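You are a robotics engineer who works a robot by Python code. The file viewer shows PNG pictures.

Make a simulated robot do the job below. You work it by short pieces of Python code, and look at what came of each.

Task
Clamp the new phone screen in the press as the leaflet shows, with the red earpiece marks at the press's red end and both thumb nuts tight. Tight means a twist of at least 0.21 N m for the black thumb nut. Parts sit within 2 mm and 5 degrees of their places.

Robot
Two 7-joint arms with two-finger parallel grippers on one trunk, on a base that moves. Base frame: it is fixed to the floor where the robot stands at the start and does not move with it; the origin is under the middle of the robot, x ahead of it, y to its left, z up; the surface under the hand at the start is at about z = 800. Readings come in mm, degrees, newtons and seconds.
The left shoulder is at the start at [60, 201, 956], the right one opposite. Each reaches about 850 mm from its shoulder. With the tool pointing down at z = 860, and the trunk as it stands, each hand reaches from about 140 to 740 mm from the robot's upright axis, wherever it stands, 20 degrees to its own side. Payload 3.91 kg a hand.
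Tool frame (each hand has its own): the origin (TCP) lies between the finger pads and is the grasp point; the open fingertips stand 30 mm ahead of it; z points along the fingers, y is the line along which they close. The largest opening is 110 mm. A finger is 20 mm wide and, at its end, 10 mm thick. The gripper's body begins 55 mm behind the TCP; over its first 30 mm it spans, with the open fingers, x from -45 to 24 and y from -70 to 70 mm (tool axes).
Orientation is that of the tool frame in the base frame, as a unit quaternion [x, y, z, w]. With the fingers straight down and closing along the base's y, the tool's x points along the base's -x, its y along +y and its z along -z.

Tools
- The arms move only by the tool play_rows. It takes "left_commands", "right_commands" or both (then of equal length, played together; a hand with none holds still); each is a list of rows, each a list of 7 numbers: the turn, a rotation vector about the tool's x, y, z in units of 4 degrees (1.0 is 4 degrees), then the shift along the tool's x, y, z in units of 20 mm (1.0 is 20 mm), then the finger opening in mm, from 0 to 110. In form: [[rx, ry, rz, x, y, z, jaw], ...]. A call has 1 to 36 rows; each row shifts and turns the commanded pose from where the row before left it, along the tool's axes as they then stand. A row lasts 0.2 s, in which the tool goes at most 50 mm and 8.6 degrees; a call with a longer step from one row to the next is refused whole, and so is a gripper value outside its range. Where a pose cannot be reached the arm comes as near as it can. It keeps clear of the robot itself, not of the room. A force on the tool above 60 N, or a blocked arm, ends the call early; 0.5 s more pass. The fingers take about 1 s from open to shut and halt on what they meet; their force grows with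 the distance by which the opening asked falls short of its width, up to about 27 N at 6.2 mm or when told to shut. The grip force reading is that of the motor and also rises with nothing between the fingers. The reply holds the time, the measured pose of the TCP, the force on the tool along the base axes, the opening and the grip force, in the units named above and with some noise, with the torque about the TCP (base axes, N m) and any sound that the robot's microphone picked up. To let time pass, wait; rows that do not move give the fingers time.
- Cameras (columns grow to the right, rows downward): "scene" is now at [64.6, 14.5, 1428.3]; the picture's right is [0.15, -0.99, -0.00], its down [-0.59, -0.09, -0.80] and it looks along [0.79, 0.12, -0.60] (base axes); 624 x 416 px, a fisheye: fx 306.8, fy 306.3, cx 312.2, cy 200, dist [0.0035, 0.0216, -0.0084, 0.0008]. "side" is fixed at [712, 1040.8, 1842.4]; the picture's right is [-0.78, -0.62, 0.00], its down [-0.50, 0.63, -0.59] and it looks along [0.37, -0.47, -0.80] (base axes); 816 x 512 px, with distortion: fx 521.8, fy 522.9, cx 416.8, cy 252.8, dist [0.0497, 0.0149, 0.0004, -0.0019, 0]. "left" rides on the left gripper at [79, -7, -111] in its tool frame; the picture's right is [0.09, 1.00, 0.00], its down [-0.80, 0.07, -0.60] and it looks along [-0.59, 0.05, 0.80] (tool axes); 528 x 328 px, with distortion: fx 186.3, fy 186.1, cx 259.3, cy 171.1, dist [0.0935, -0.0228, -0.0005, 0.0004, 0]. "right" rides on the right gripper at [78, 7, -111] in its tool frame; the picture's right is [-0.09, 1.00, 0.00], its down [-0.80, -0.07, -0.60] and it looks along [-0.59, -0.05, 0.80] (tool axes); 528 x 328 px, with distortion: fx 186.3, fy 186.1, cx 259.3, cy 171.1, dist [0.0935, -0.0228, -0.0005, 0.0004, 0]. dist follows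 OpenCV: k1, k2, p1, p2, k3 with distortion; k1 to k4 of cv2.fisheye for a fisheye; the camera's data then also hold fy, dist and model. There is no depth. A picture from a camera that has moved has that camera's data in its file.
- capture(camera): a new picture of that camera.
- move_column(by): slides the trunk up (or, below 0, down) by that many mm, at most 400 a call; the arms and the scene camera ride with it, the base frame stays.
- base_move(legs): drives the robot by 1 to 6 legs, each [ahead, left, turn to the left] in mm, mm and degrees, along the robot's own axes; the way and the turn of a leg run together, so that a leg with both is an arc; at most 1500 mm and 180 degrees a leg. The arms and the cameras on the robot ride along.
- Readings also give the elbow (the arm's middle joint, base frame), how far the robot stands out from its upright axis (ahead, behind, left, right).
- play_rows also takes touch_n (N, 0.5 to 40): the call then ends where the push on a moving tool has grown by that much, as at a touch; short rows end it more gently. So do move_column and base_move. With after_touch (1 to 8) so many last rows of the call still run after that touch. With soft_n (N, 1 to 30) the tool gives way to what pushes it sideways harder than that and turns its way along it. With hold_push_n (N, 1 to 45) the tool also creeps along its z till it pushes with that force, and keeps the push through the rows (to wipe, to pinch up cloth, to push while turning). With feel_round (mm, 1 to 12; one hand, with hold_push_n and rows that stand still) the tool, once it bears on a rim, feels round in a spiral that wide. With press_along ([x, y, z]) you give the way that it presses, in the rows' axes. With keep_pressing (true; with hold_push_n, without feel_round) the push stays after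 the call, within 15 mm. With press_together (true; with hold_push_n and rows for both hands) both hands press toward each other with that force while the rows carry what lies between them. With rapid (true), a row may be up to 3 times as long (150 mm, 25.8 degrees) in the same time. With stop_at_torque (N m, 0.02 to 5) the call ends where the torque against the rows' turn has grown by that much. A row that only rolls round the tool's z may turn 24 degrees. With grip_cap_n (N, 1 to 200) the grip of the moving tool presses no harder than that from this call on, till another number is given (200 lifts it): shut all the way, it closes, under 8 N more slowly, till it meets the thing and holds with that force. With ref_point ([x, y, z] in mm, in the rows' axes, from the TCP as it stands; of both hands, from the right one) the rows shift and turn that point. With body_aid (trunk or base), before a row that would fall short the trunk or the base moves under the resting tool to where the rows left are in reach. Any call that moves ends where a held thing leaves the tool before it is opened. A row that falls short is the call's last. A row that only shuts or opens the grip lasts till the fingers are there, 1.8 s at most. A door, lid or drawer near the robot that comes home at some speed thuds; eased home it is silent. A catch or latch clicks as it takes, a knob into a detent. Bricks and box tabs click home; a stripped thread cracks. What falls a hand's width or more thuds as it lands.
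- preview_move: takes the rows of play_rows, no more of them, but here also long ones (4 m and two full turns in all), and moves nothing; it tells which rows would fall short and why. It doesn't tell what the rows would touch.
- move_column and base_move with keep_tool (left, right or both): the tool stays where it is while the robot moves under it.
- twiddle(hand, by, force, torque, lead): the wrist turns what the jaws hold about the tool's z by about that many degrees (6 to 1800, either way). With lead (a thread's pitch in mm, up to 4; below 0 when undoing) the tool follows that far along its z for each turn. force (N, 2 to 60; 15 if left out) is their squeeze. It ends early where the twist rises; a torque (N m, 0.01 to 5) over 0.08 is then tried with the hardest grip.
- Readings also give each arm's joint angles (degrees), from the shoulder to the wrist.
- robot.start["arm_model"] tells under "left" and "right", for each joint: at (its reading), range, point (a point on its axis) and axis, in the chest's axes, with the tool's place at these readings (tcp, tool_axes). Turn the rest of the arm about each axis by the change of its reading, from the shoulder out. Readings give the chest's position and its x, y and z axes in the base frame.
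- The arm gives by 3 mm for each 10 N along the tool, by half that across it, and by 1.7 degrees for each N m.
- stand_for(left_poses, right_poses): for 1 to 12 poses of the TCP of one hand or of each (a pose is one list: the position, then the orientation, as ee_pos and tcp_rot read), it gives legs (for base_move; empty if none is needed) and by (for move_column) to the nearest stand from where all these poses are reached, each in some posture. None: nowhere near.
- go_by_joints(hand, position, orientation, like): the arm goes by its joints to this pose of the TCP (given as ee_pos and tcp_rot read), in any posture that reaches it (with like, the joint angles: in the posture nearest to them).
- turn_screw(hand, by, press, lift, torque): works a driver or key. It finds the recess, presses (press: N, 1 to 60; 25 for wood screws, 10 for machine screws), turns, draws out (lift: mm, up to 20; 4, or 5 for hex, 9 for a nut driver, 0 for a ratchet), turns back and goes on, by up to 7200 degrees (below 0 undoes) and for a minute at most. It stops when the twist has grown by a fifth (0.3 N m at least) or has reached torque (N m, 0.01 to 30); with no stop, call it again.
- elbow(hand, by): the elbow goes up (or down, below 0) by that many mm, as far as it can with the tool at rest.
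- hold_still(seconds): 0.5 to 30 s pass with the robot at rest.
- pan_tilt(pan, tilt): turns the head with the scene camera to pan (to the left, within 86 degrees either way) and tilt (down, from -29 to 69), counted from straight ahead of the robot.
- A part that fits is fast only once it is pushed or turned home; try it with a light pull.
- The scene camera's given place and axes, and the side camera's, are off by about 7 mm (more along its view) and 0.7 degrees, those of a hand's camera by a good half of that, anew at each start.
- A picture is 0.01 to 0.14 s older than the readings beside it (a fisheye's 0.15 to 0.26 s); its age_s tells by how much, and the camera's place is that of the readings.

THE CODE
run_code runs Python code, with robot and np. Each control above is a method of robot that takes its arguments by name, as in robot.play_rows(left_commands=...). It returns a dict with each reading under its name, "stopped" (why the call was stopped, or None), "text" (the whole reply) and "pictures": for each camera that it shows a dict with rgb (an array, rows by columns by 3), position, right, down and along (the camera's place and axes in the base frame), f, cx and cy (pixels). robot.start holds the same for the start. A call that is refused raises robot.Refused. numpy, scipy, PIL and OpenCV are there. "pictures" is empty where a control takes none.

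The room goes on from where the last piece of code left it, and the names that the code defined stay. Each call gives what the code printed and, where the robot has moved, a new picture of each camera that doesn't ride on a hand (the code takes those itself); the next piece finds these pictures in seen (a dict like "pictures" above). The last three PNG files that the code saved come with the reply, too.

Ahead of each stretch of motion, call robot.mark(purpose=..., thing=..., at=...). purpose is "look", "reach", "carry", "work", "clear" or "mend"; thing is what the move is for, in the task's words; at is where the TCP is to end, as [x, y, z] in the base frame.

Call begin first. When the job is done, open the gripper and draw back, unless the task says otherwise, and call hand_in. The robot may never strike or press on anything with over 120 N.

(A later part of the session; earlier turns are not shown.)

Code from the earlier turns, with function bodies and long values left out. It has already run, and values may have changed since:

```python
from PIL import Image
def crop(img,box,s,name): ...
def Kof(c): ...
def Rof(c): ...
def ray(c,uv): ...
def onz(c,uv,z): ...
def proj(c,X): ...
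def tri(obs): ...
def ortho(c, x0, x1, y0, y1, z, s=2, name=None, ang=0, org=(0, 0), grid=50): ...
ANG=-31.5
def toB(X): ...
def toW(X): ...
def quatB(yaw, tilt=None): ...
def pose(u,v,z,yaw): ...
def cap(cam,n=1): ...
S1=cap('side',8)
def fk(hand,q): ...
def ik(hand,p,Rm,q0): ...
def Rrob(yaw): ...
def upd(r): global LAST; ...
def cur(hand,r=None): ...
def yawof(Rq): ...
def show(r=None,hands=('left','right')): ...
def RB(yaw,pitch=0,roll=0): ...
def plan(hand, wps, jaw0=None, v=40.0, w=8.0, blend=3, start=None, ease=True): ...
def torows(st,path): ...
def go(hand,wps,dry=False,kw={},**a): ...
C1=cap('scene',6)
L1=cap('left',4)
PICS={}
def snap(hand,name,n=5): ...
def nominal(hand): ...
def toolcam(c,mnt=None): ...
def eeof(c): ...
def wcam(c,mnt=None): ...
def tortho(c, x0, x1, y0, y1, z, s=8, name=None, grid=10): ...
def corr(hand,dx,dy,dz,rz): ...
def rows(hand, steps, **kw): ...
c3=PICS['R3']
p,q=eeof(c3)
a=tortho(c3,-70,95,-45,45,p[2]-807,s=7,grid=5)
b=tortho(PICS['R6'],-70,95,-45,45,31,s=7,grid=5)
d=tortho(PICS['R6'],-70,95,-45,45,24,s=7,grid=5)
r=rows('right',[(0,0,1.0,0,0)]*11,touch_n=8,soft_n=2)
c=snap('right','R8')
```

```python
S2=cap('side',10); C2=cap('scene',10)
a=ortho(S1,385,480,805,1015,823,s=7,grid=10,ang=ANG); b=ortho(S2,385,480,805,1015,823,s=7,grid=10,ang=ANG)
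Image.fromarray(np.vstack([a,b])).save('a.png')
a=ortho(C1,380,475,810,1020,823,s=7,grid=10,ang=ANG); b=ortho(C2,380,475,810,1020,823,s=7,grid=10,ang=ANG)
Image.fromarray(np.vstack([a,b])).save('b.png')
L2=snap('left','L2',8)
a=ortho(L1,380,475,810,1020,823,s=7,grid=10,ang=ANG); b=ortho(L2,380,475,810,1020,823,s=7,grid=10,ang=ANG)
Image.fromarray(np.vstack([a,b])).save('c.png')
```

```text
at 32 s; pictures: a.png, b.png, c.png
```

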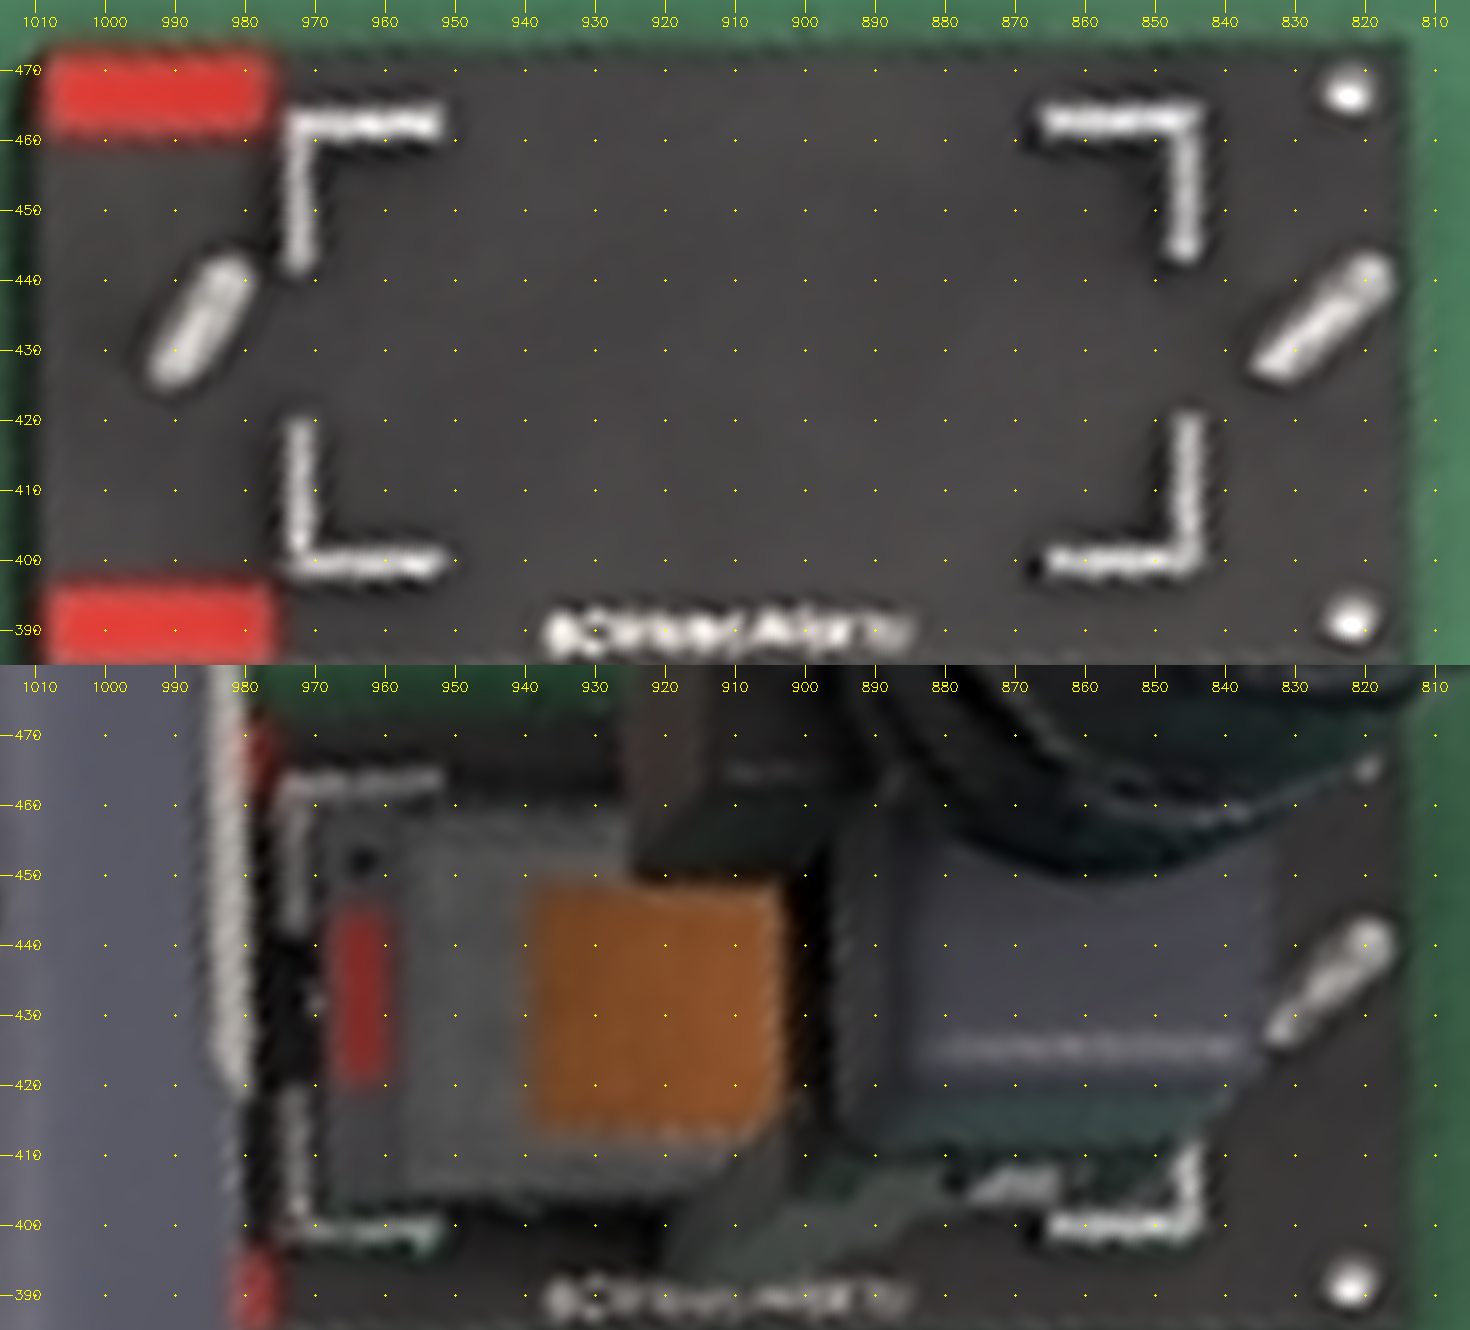

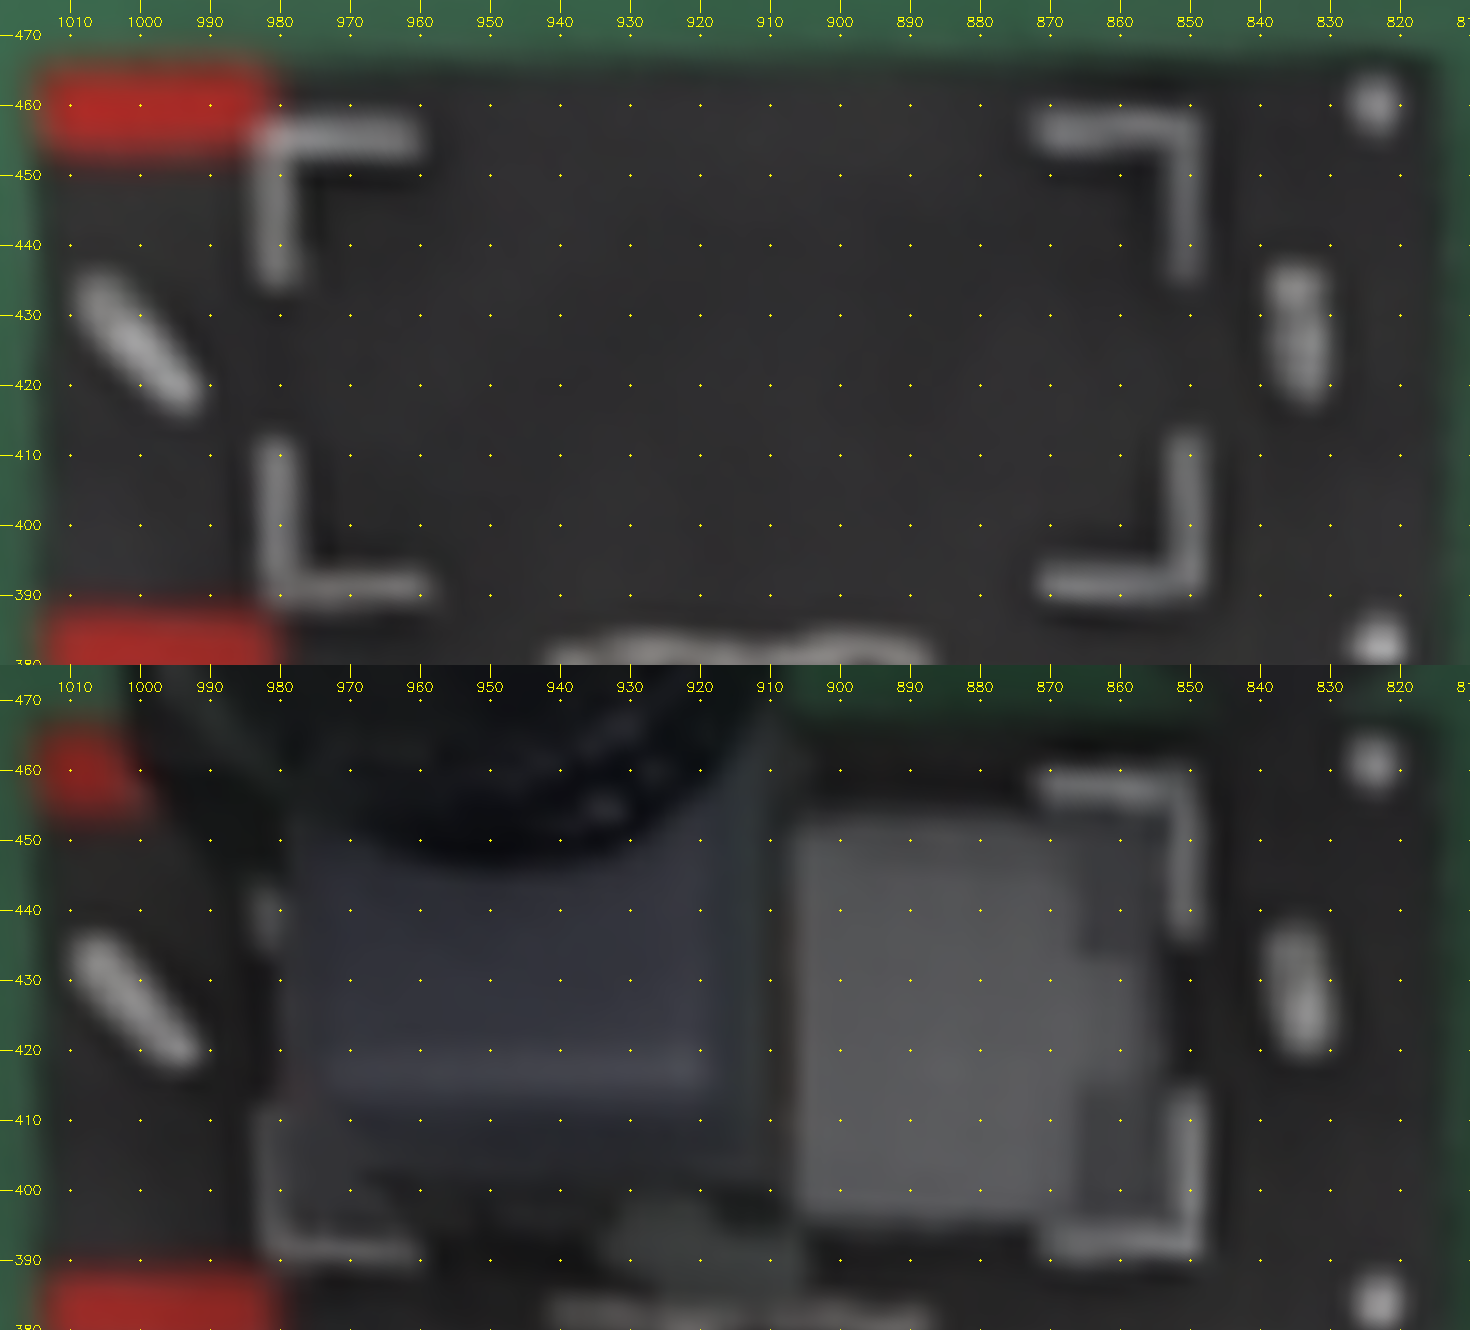

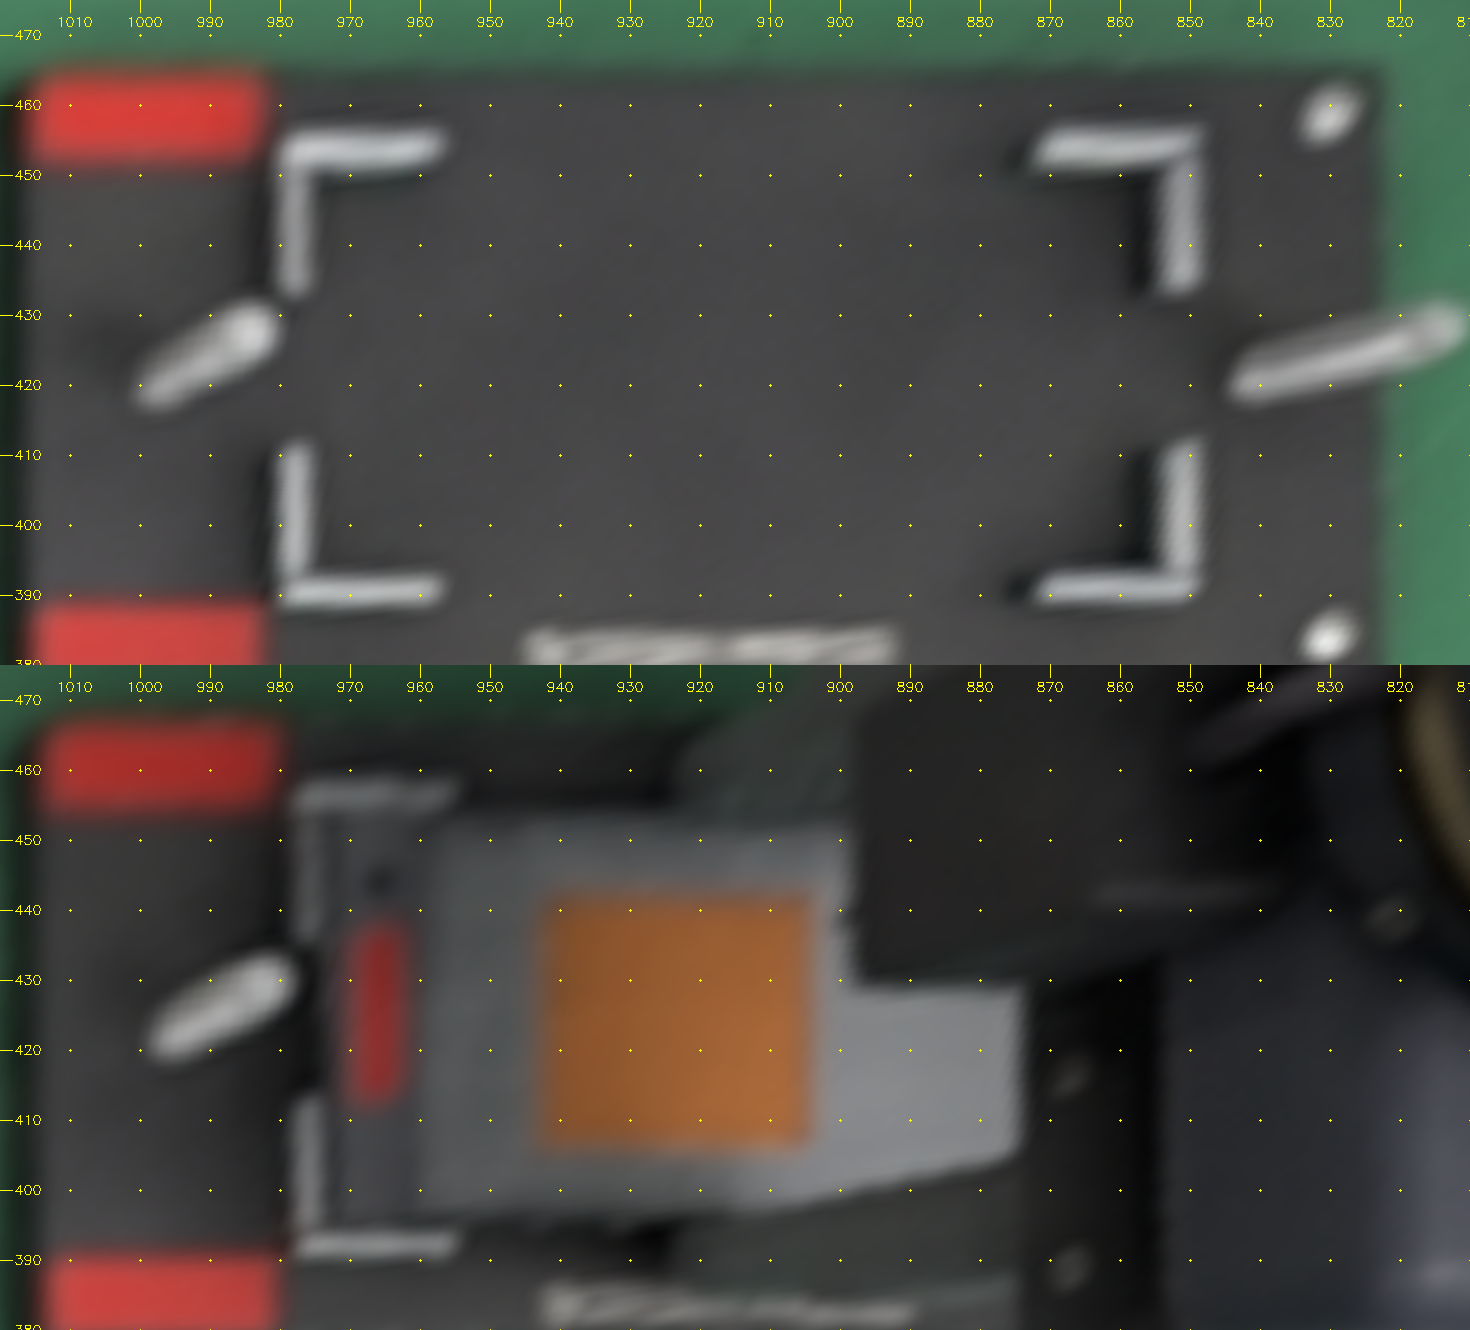

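```python
robot.mark(purpose='mend',thing='phone frame, red end caught on a guide',at=list(toW([428,910,845])))
r=rows('right',[(0.4,-0.15,0,0,0)]*3+[(0,0,0,0,0)],touch_n=2.5)
c=snap('right','R9'); print(toB(eeof(c)[0]),yawof(eeof(c)[1]))
a=tortho(c,-55,90,-45,45,27.5,s=8,grid=5)
r=rows('right',[(0,0,1.0,0,0)]*10,touch_n=5,soft_n=2)
c=snap('right','R10'); print(toB(eeof(c)[0]),yawof(eeof(c)[1]))
crop(c['rgb'],(150,0,380,210),6,'b.png')
Image.fromarray(np.hstack([a,tortho(c,-55,90,-45,45,27.5,s=8,grid=5)])).save('a.png')
```

```text
t 32.6 stopped None
right B [428.2 911.7 849.2] yaw 90.22 lean(u,v) 0.09 -0.31 F [ 0.2 -0.3  0.4] T [-0.03, 0.04, 0.01] w 57.6 g 10.5 q [-40.  42.  23. 111. -32.  53.  -5.]
[428.7 910.7 850.2] 90.22765435144174
t 33.9 stopped stopped in row 4 (right hand): the force on the tool changed by as much as was asked; the commanded pose now lies on the row's line, as far along as the tool got
right B [428.3 911.5 849.4] yaw 90.32 lean(u,v) 0.09 -0.31 F [-1.8 -0.1 -1.3] T [0.05, 0.03, 0.02] w 57.6 g 10.9 q [-40.  42.  23. 111. -32.  53.  -5.]
[428.8 910.5 850.4] 90.28389358703112
at 34 s; pictures: scene, side, b.png, a.png
```

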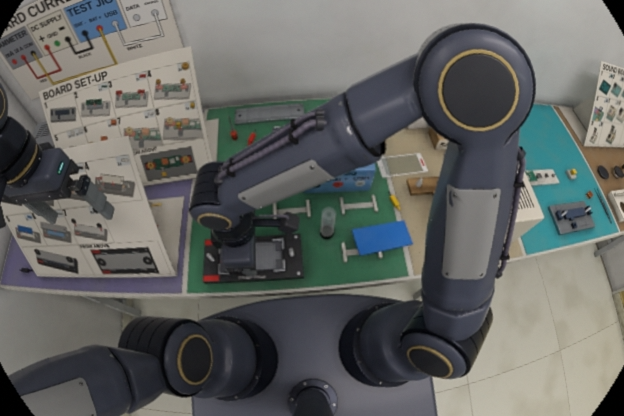

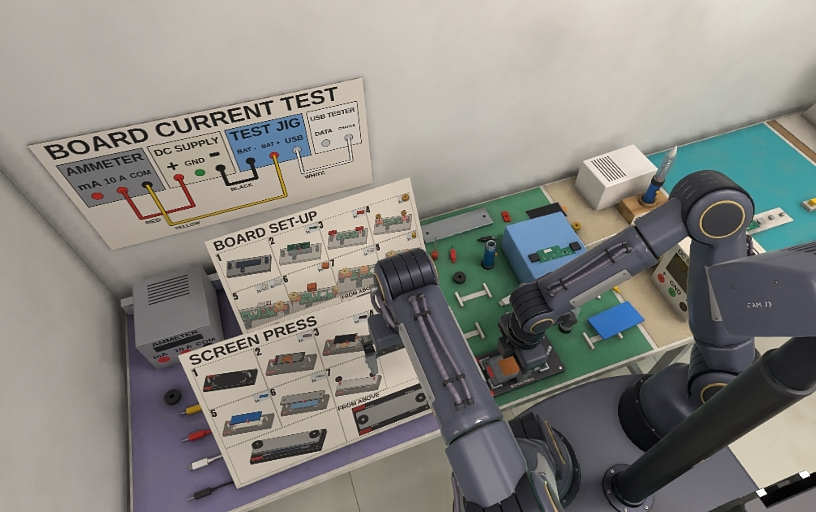

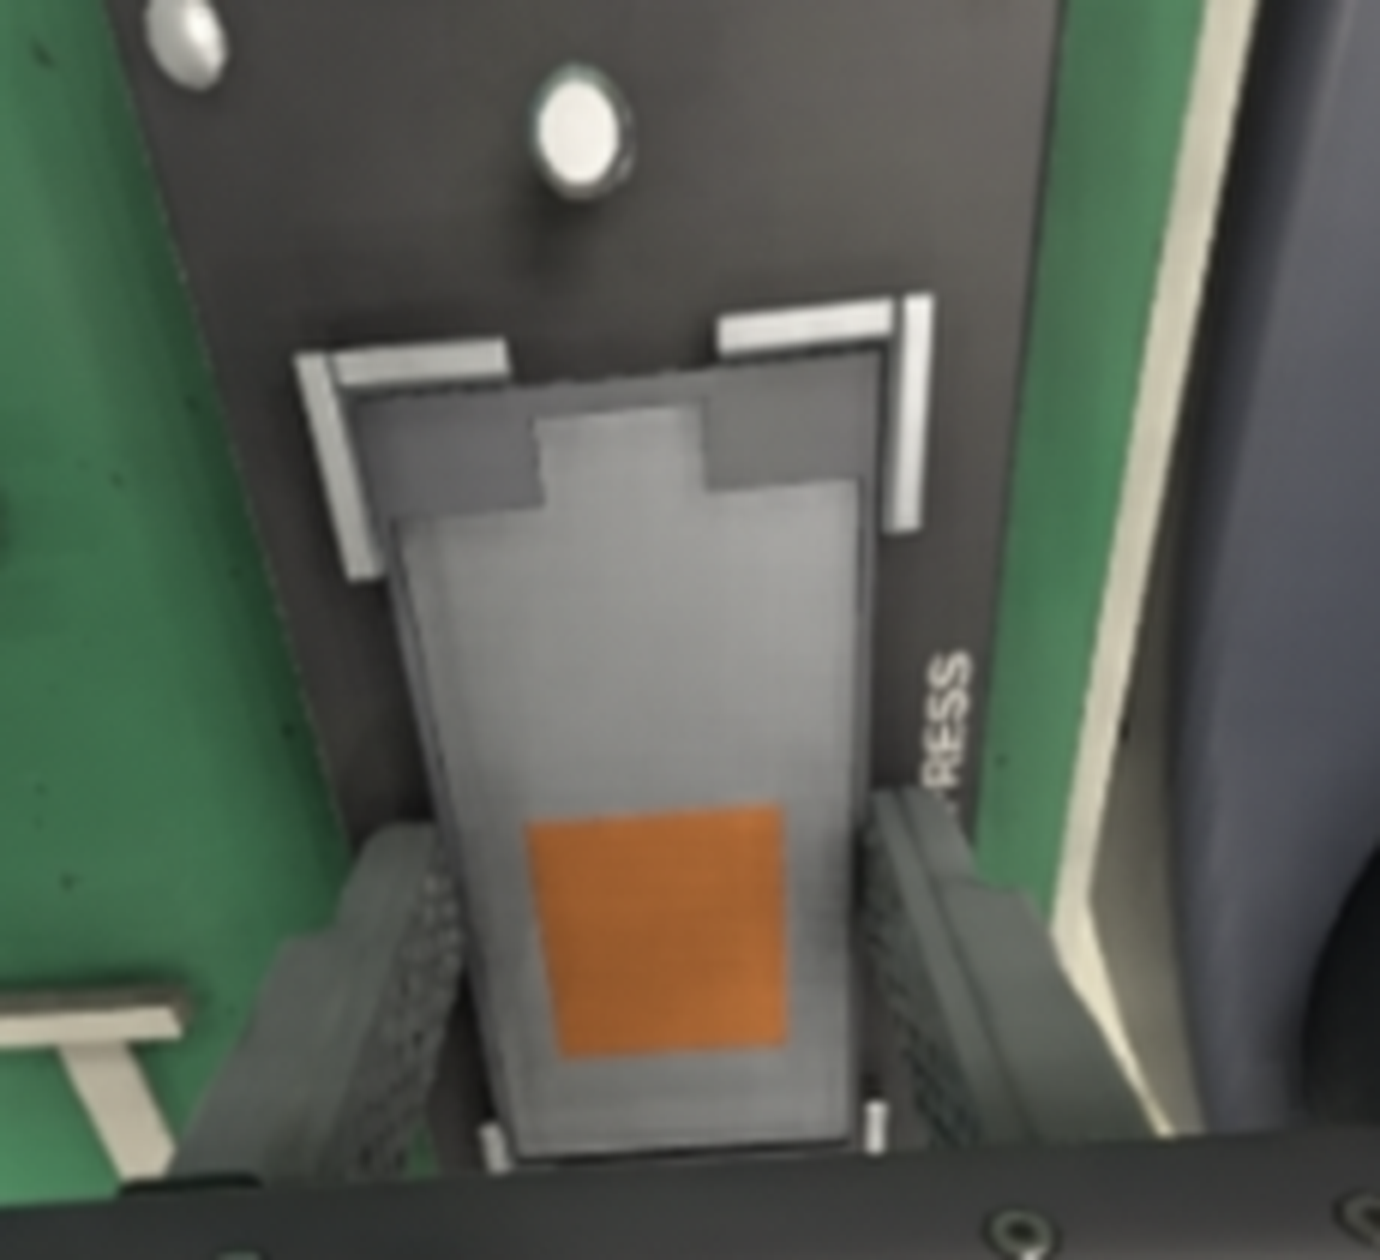

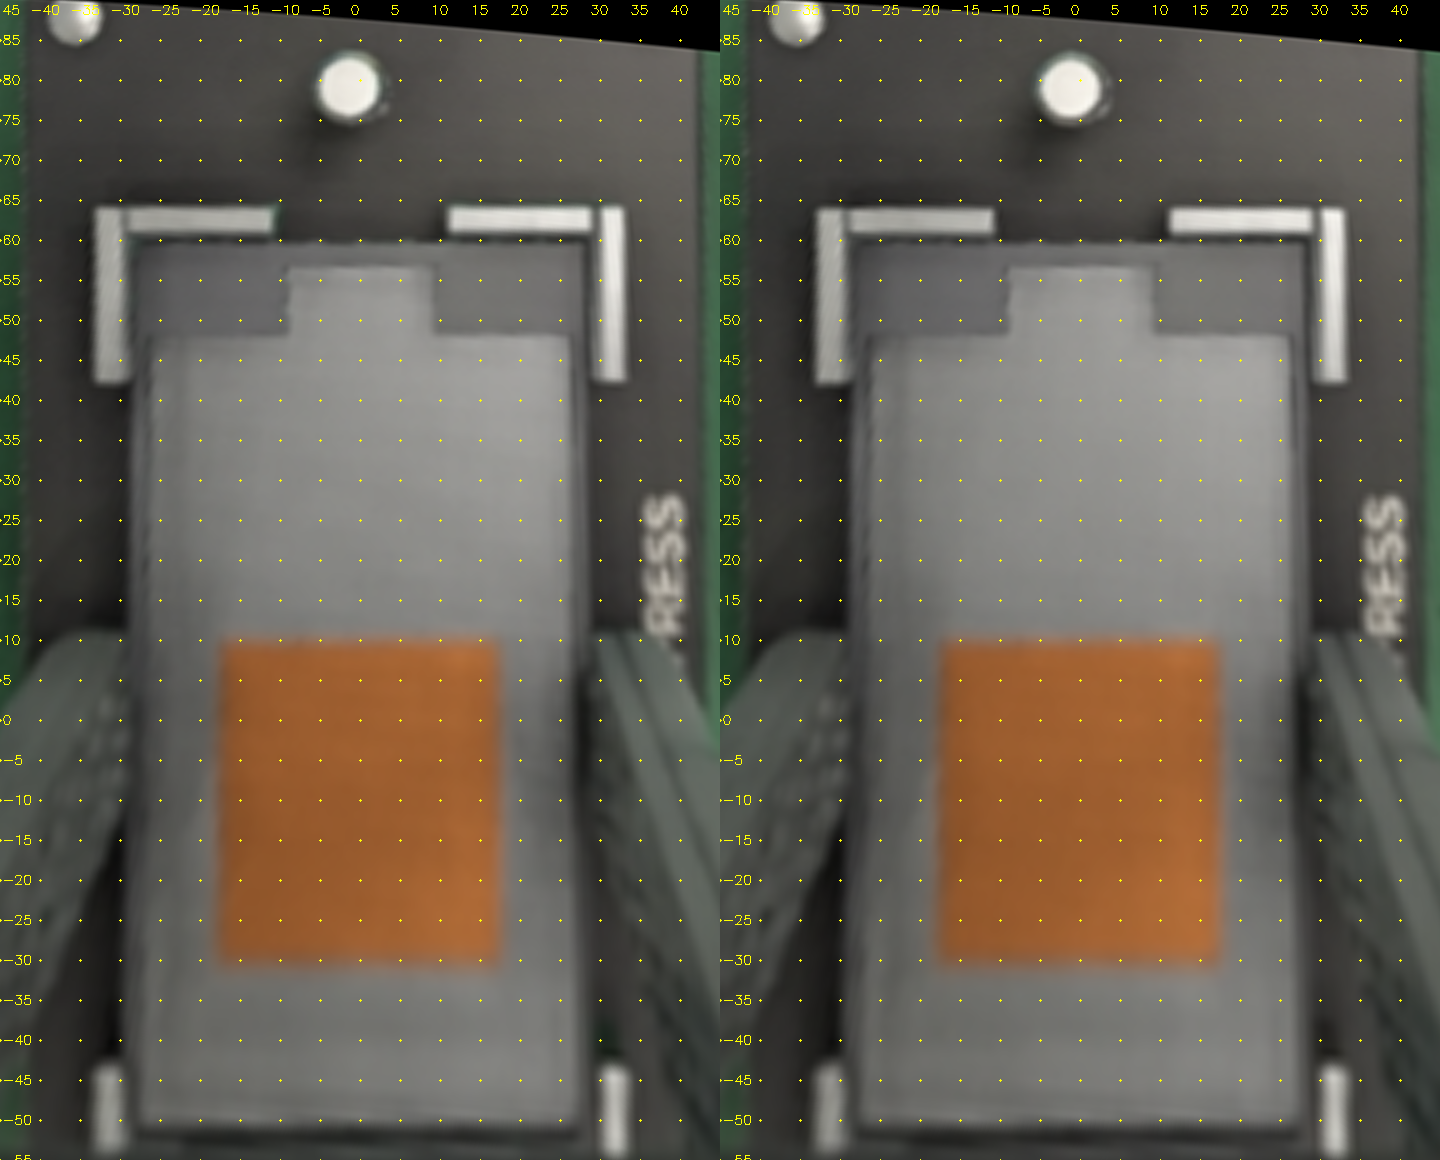

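```python
r=rows('right',[(0.5,0.1,0,0,0)]*3+[(0.4,0,0,0,0)]*5,touch_n=3)
c=snap('right','R11'); print(toB(eeof(c)[0]),yawof(eeof(c)[1]))
a=tortho(c,-55,90,-45,45,27.5,s=8,grid=5)
r=rows('right',[(0,0,0,0,0)]*8,hold_push_n=5)
c=snap('right','R12'); print(toB(eeof(c)[0]),yawof(eeof(c)[1])); print(toB(r['right_torque'])*100)
crop(c['rgb'],(150,0,380,210),6,'b.png')
Image.fromarray(np.hstack([a,tortho(c,-55,90,-45,45,27.5,s=8,grid=5)])).save('a.png')
```

```text
t 35.4 stopped stopped in row 5 (right hand): the force on the tool changed by as much as was asked; the commanded pose now lies on the row's line, as far along as the tool got
right B [427.7 910.3 848.2] yaw 90.22 lean(u,v) 0.09 -0.31 F [-0.9  0.6 -0.6] T [-0.01, 0.02, 0.01] w 57.6 g 10.1 q [-40.  42.  23. 111. -32.  53.  -5.]
[428.5 909.8 850.1] 90.23338438927601
t 37.1 stopped None
right B [426.4 909.7 846.3] yaw 90.17 lean(u,v) 0.03 -0.41 F [1.3 0.2 5.5] T [-0.06, 0.09, 0.05] w 57.6 g 10.2 q [-40.  42.  23. 112. -32.  53.  -5.]
[427.5 909.7 847.8] 90.2620591807028
[-9.8  4.5  5. ]
at 37 s; pictures: scene, side, b.png, a.png
```

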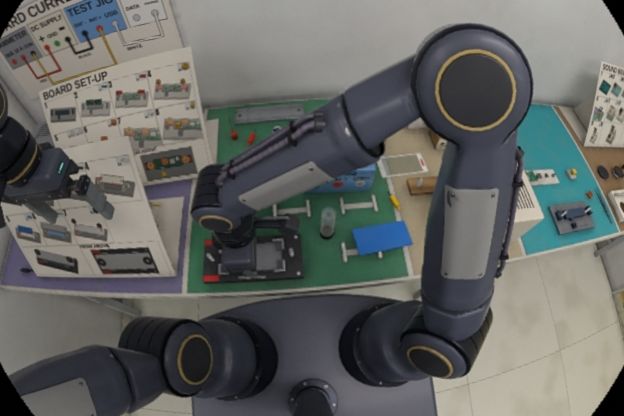

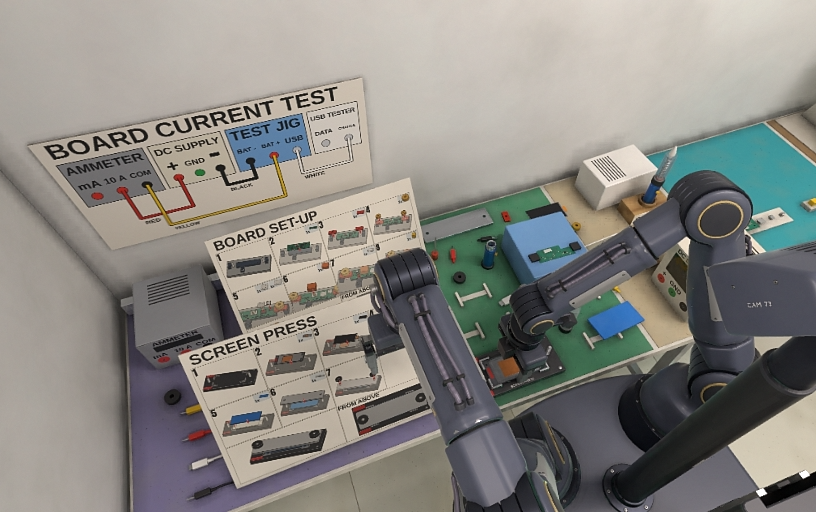

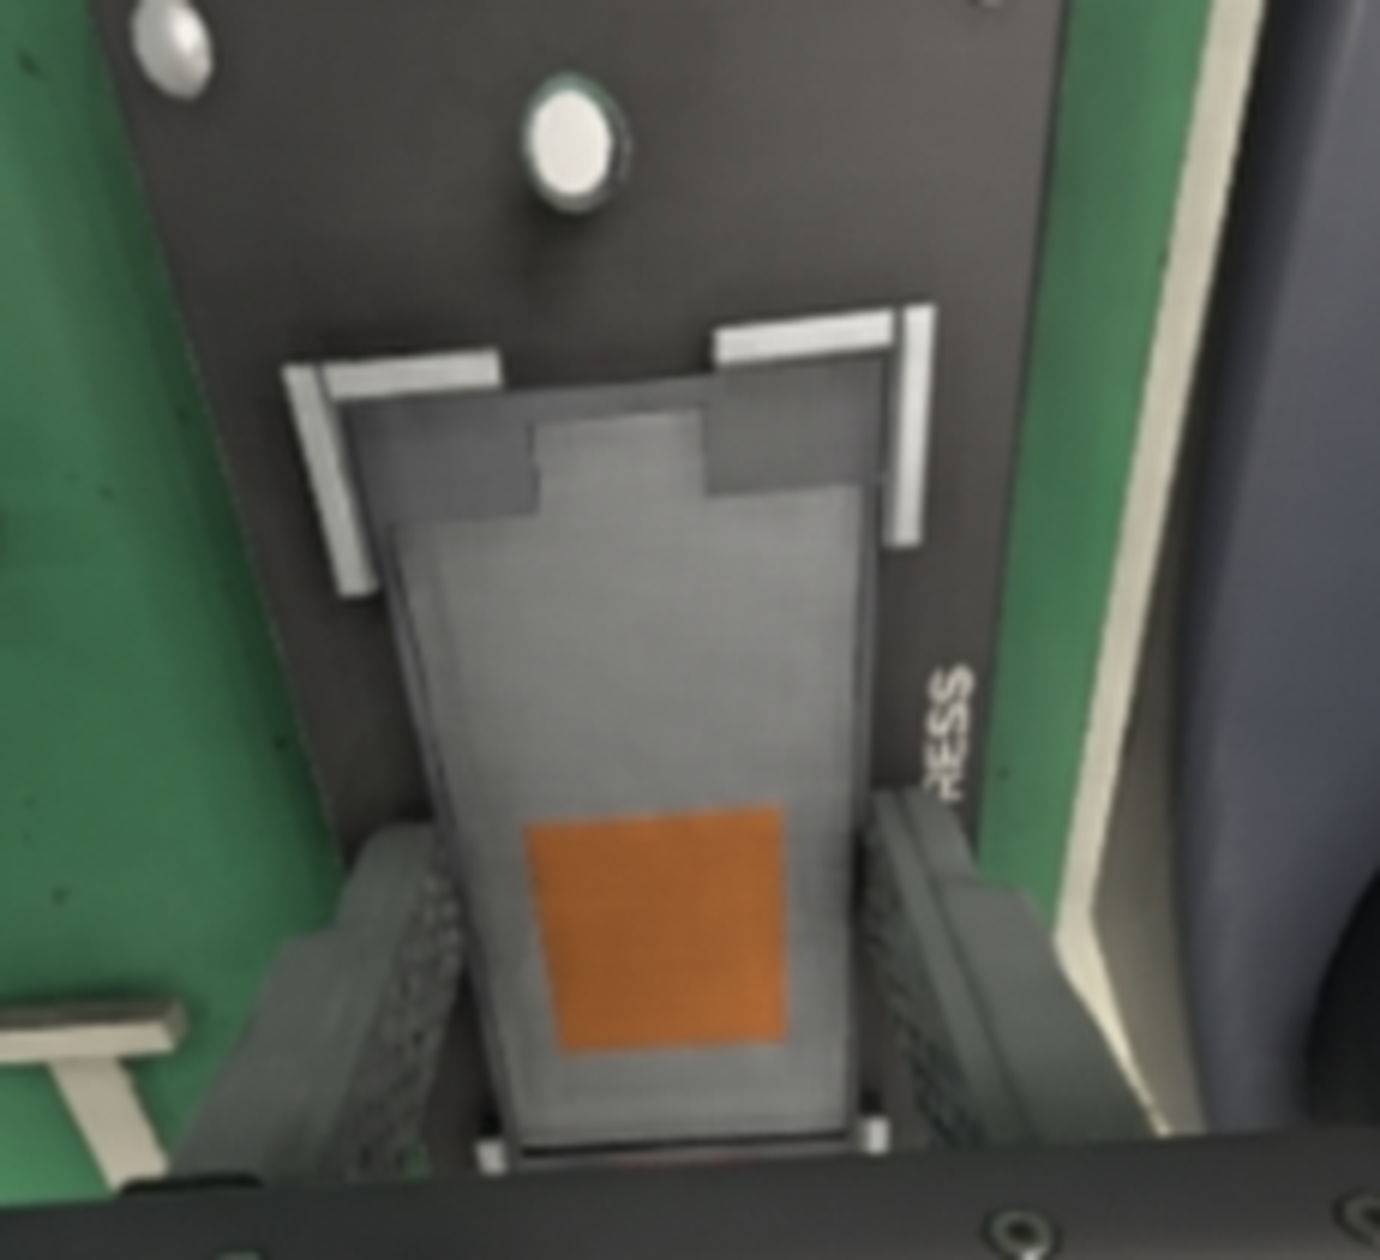

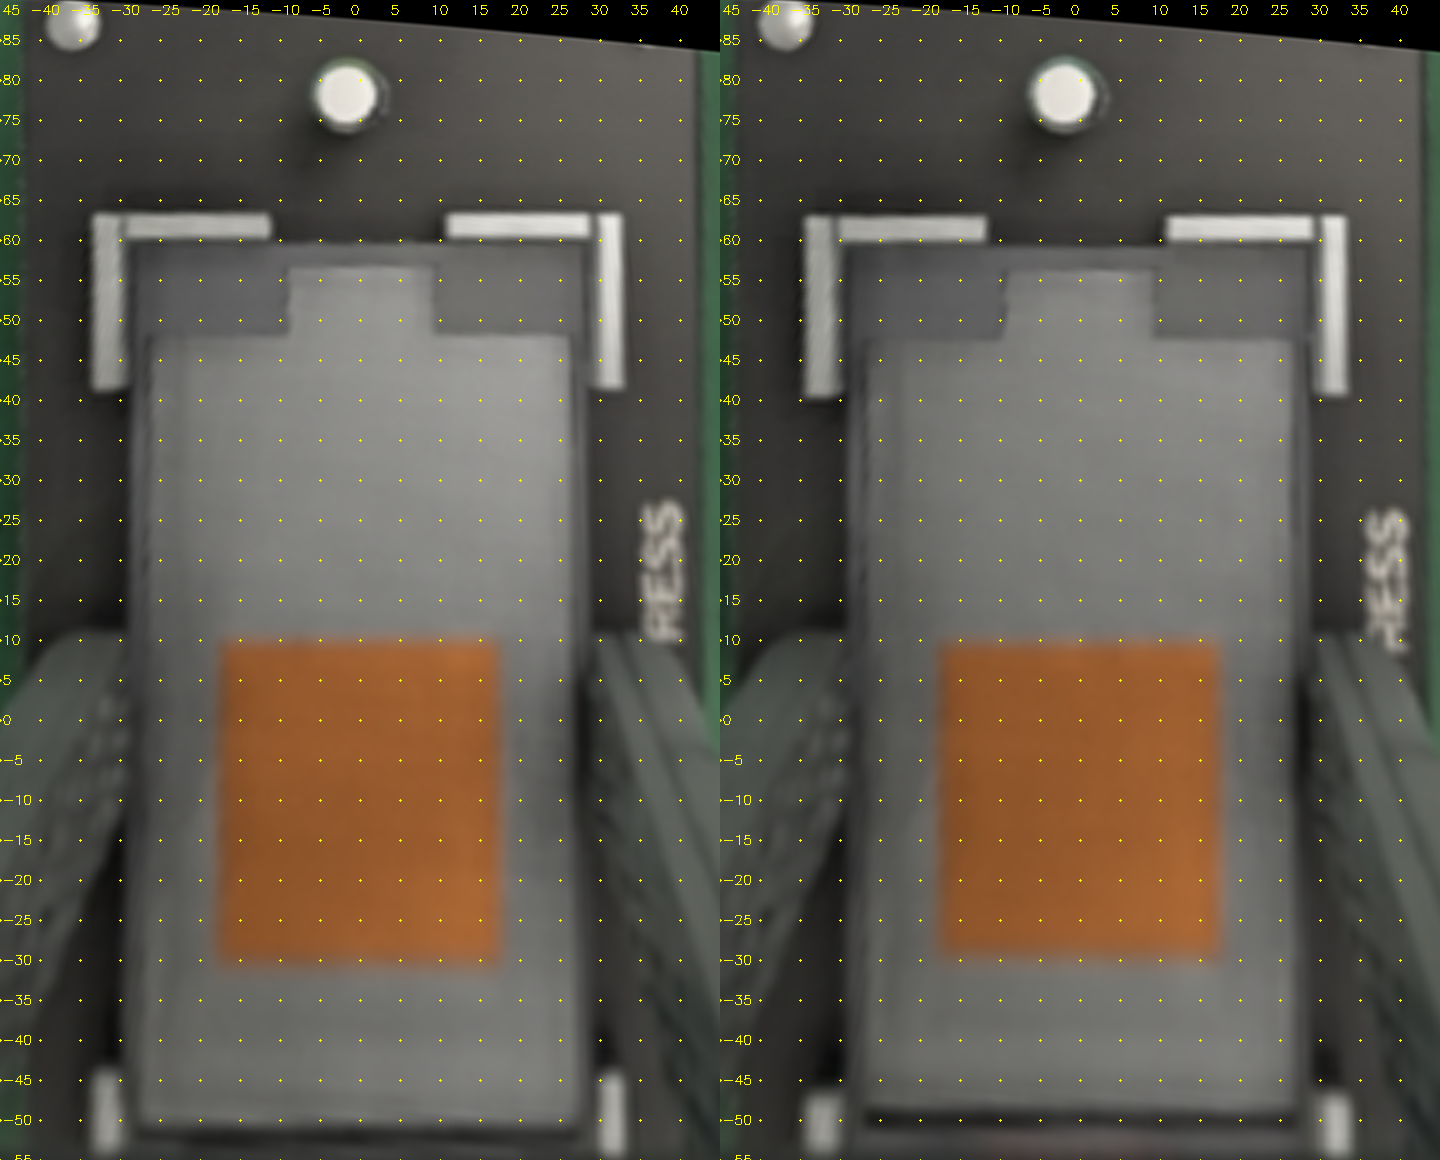

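```python
robot.mark(purpose='clear',thing='phone frame',at=list(toW([428,910,885])))
r=rows('right',[(0,0,0,0,66)])
c=snap('right','R13')
go('right',[([427,910,885],RB(90.2),66)],v=20,blend=2)
c=snap('right','R14',8); print(toB(eeof(c)[0]),yawof(eeof(c)[1]))
ortho(wcam(c),380,480,825,1005,821.5,s=9,name='a.png',grid=5,ang=ANG)
robot.mark(purpose='reach',thing='display panel',at=list(toW([789,631,831])))
wps=[([440,900,950],RB(90),66),([740,660,965],RB(90),66),([791,631,935],RB(90),66,30),([791,631,875],RB(90),64,25)]
go('right',wps,dry=True)
go('right',wps)
c=snap('right','R15',6); print(toB(eeof(c)[0]),yawof(eeof(c)[1]))
crop(c['rgb'],(0,0,528,220),3,'b.png')
ortho(wcam(c),715,840,550,720,803,s=8,name='c.png',grid=5,ang=ANG);
```

```text
t 38.6 stopped None
right B [426.4 909.3 846.7] yaw 90.17 lean(u,v) 0.03 -0.41 F [-0.1  0.7  0.7] T [-0.02, 0.0, -0.01] w 67.8 g 0.1 q [-40.  42.  23. 112. -32.  53.  -5.]
t 39.9 stopped None
right B [428.5 911.9 882.8] yaw 90.17 lean(u,v) -0.10 0.06 F [ 0.1 -0.2  0.3] T [-0.01, 0.01, 0.0] w 65.8 g 0.1 q [-40.  38.  25. 109. -29.  58.  -7.]
[427.3 911.7 884.7] 90.19465572105327
19 rows every row is in reach
t 44.3 stopped None
right B [793.  632.9 873.8] yaw 90.17 lean(u,v) -0.14 0.21 F [ 0.3  0.8 -0.2] T [-0.01, -0.01, -0.02] w 64.5 g 0.2 q [  1.  52.  15.  58. -32.  77. -72.]
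[792.3 631.1 874.3] 90.12848198926861
at 44 s; pictures: scene, side, a.png, b.png, c.png
```

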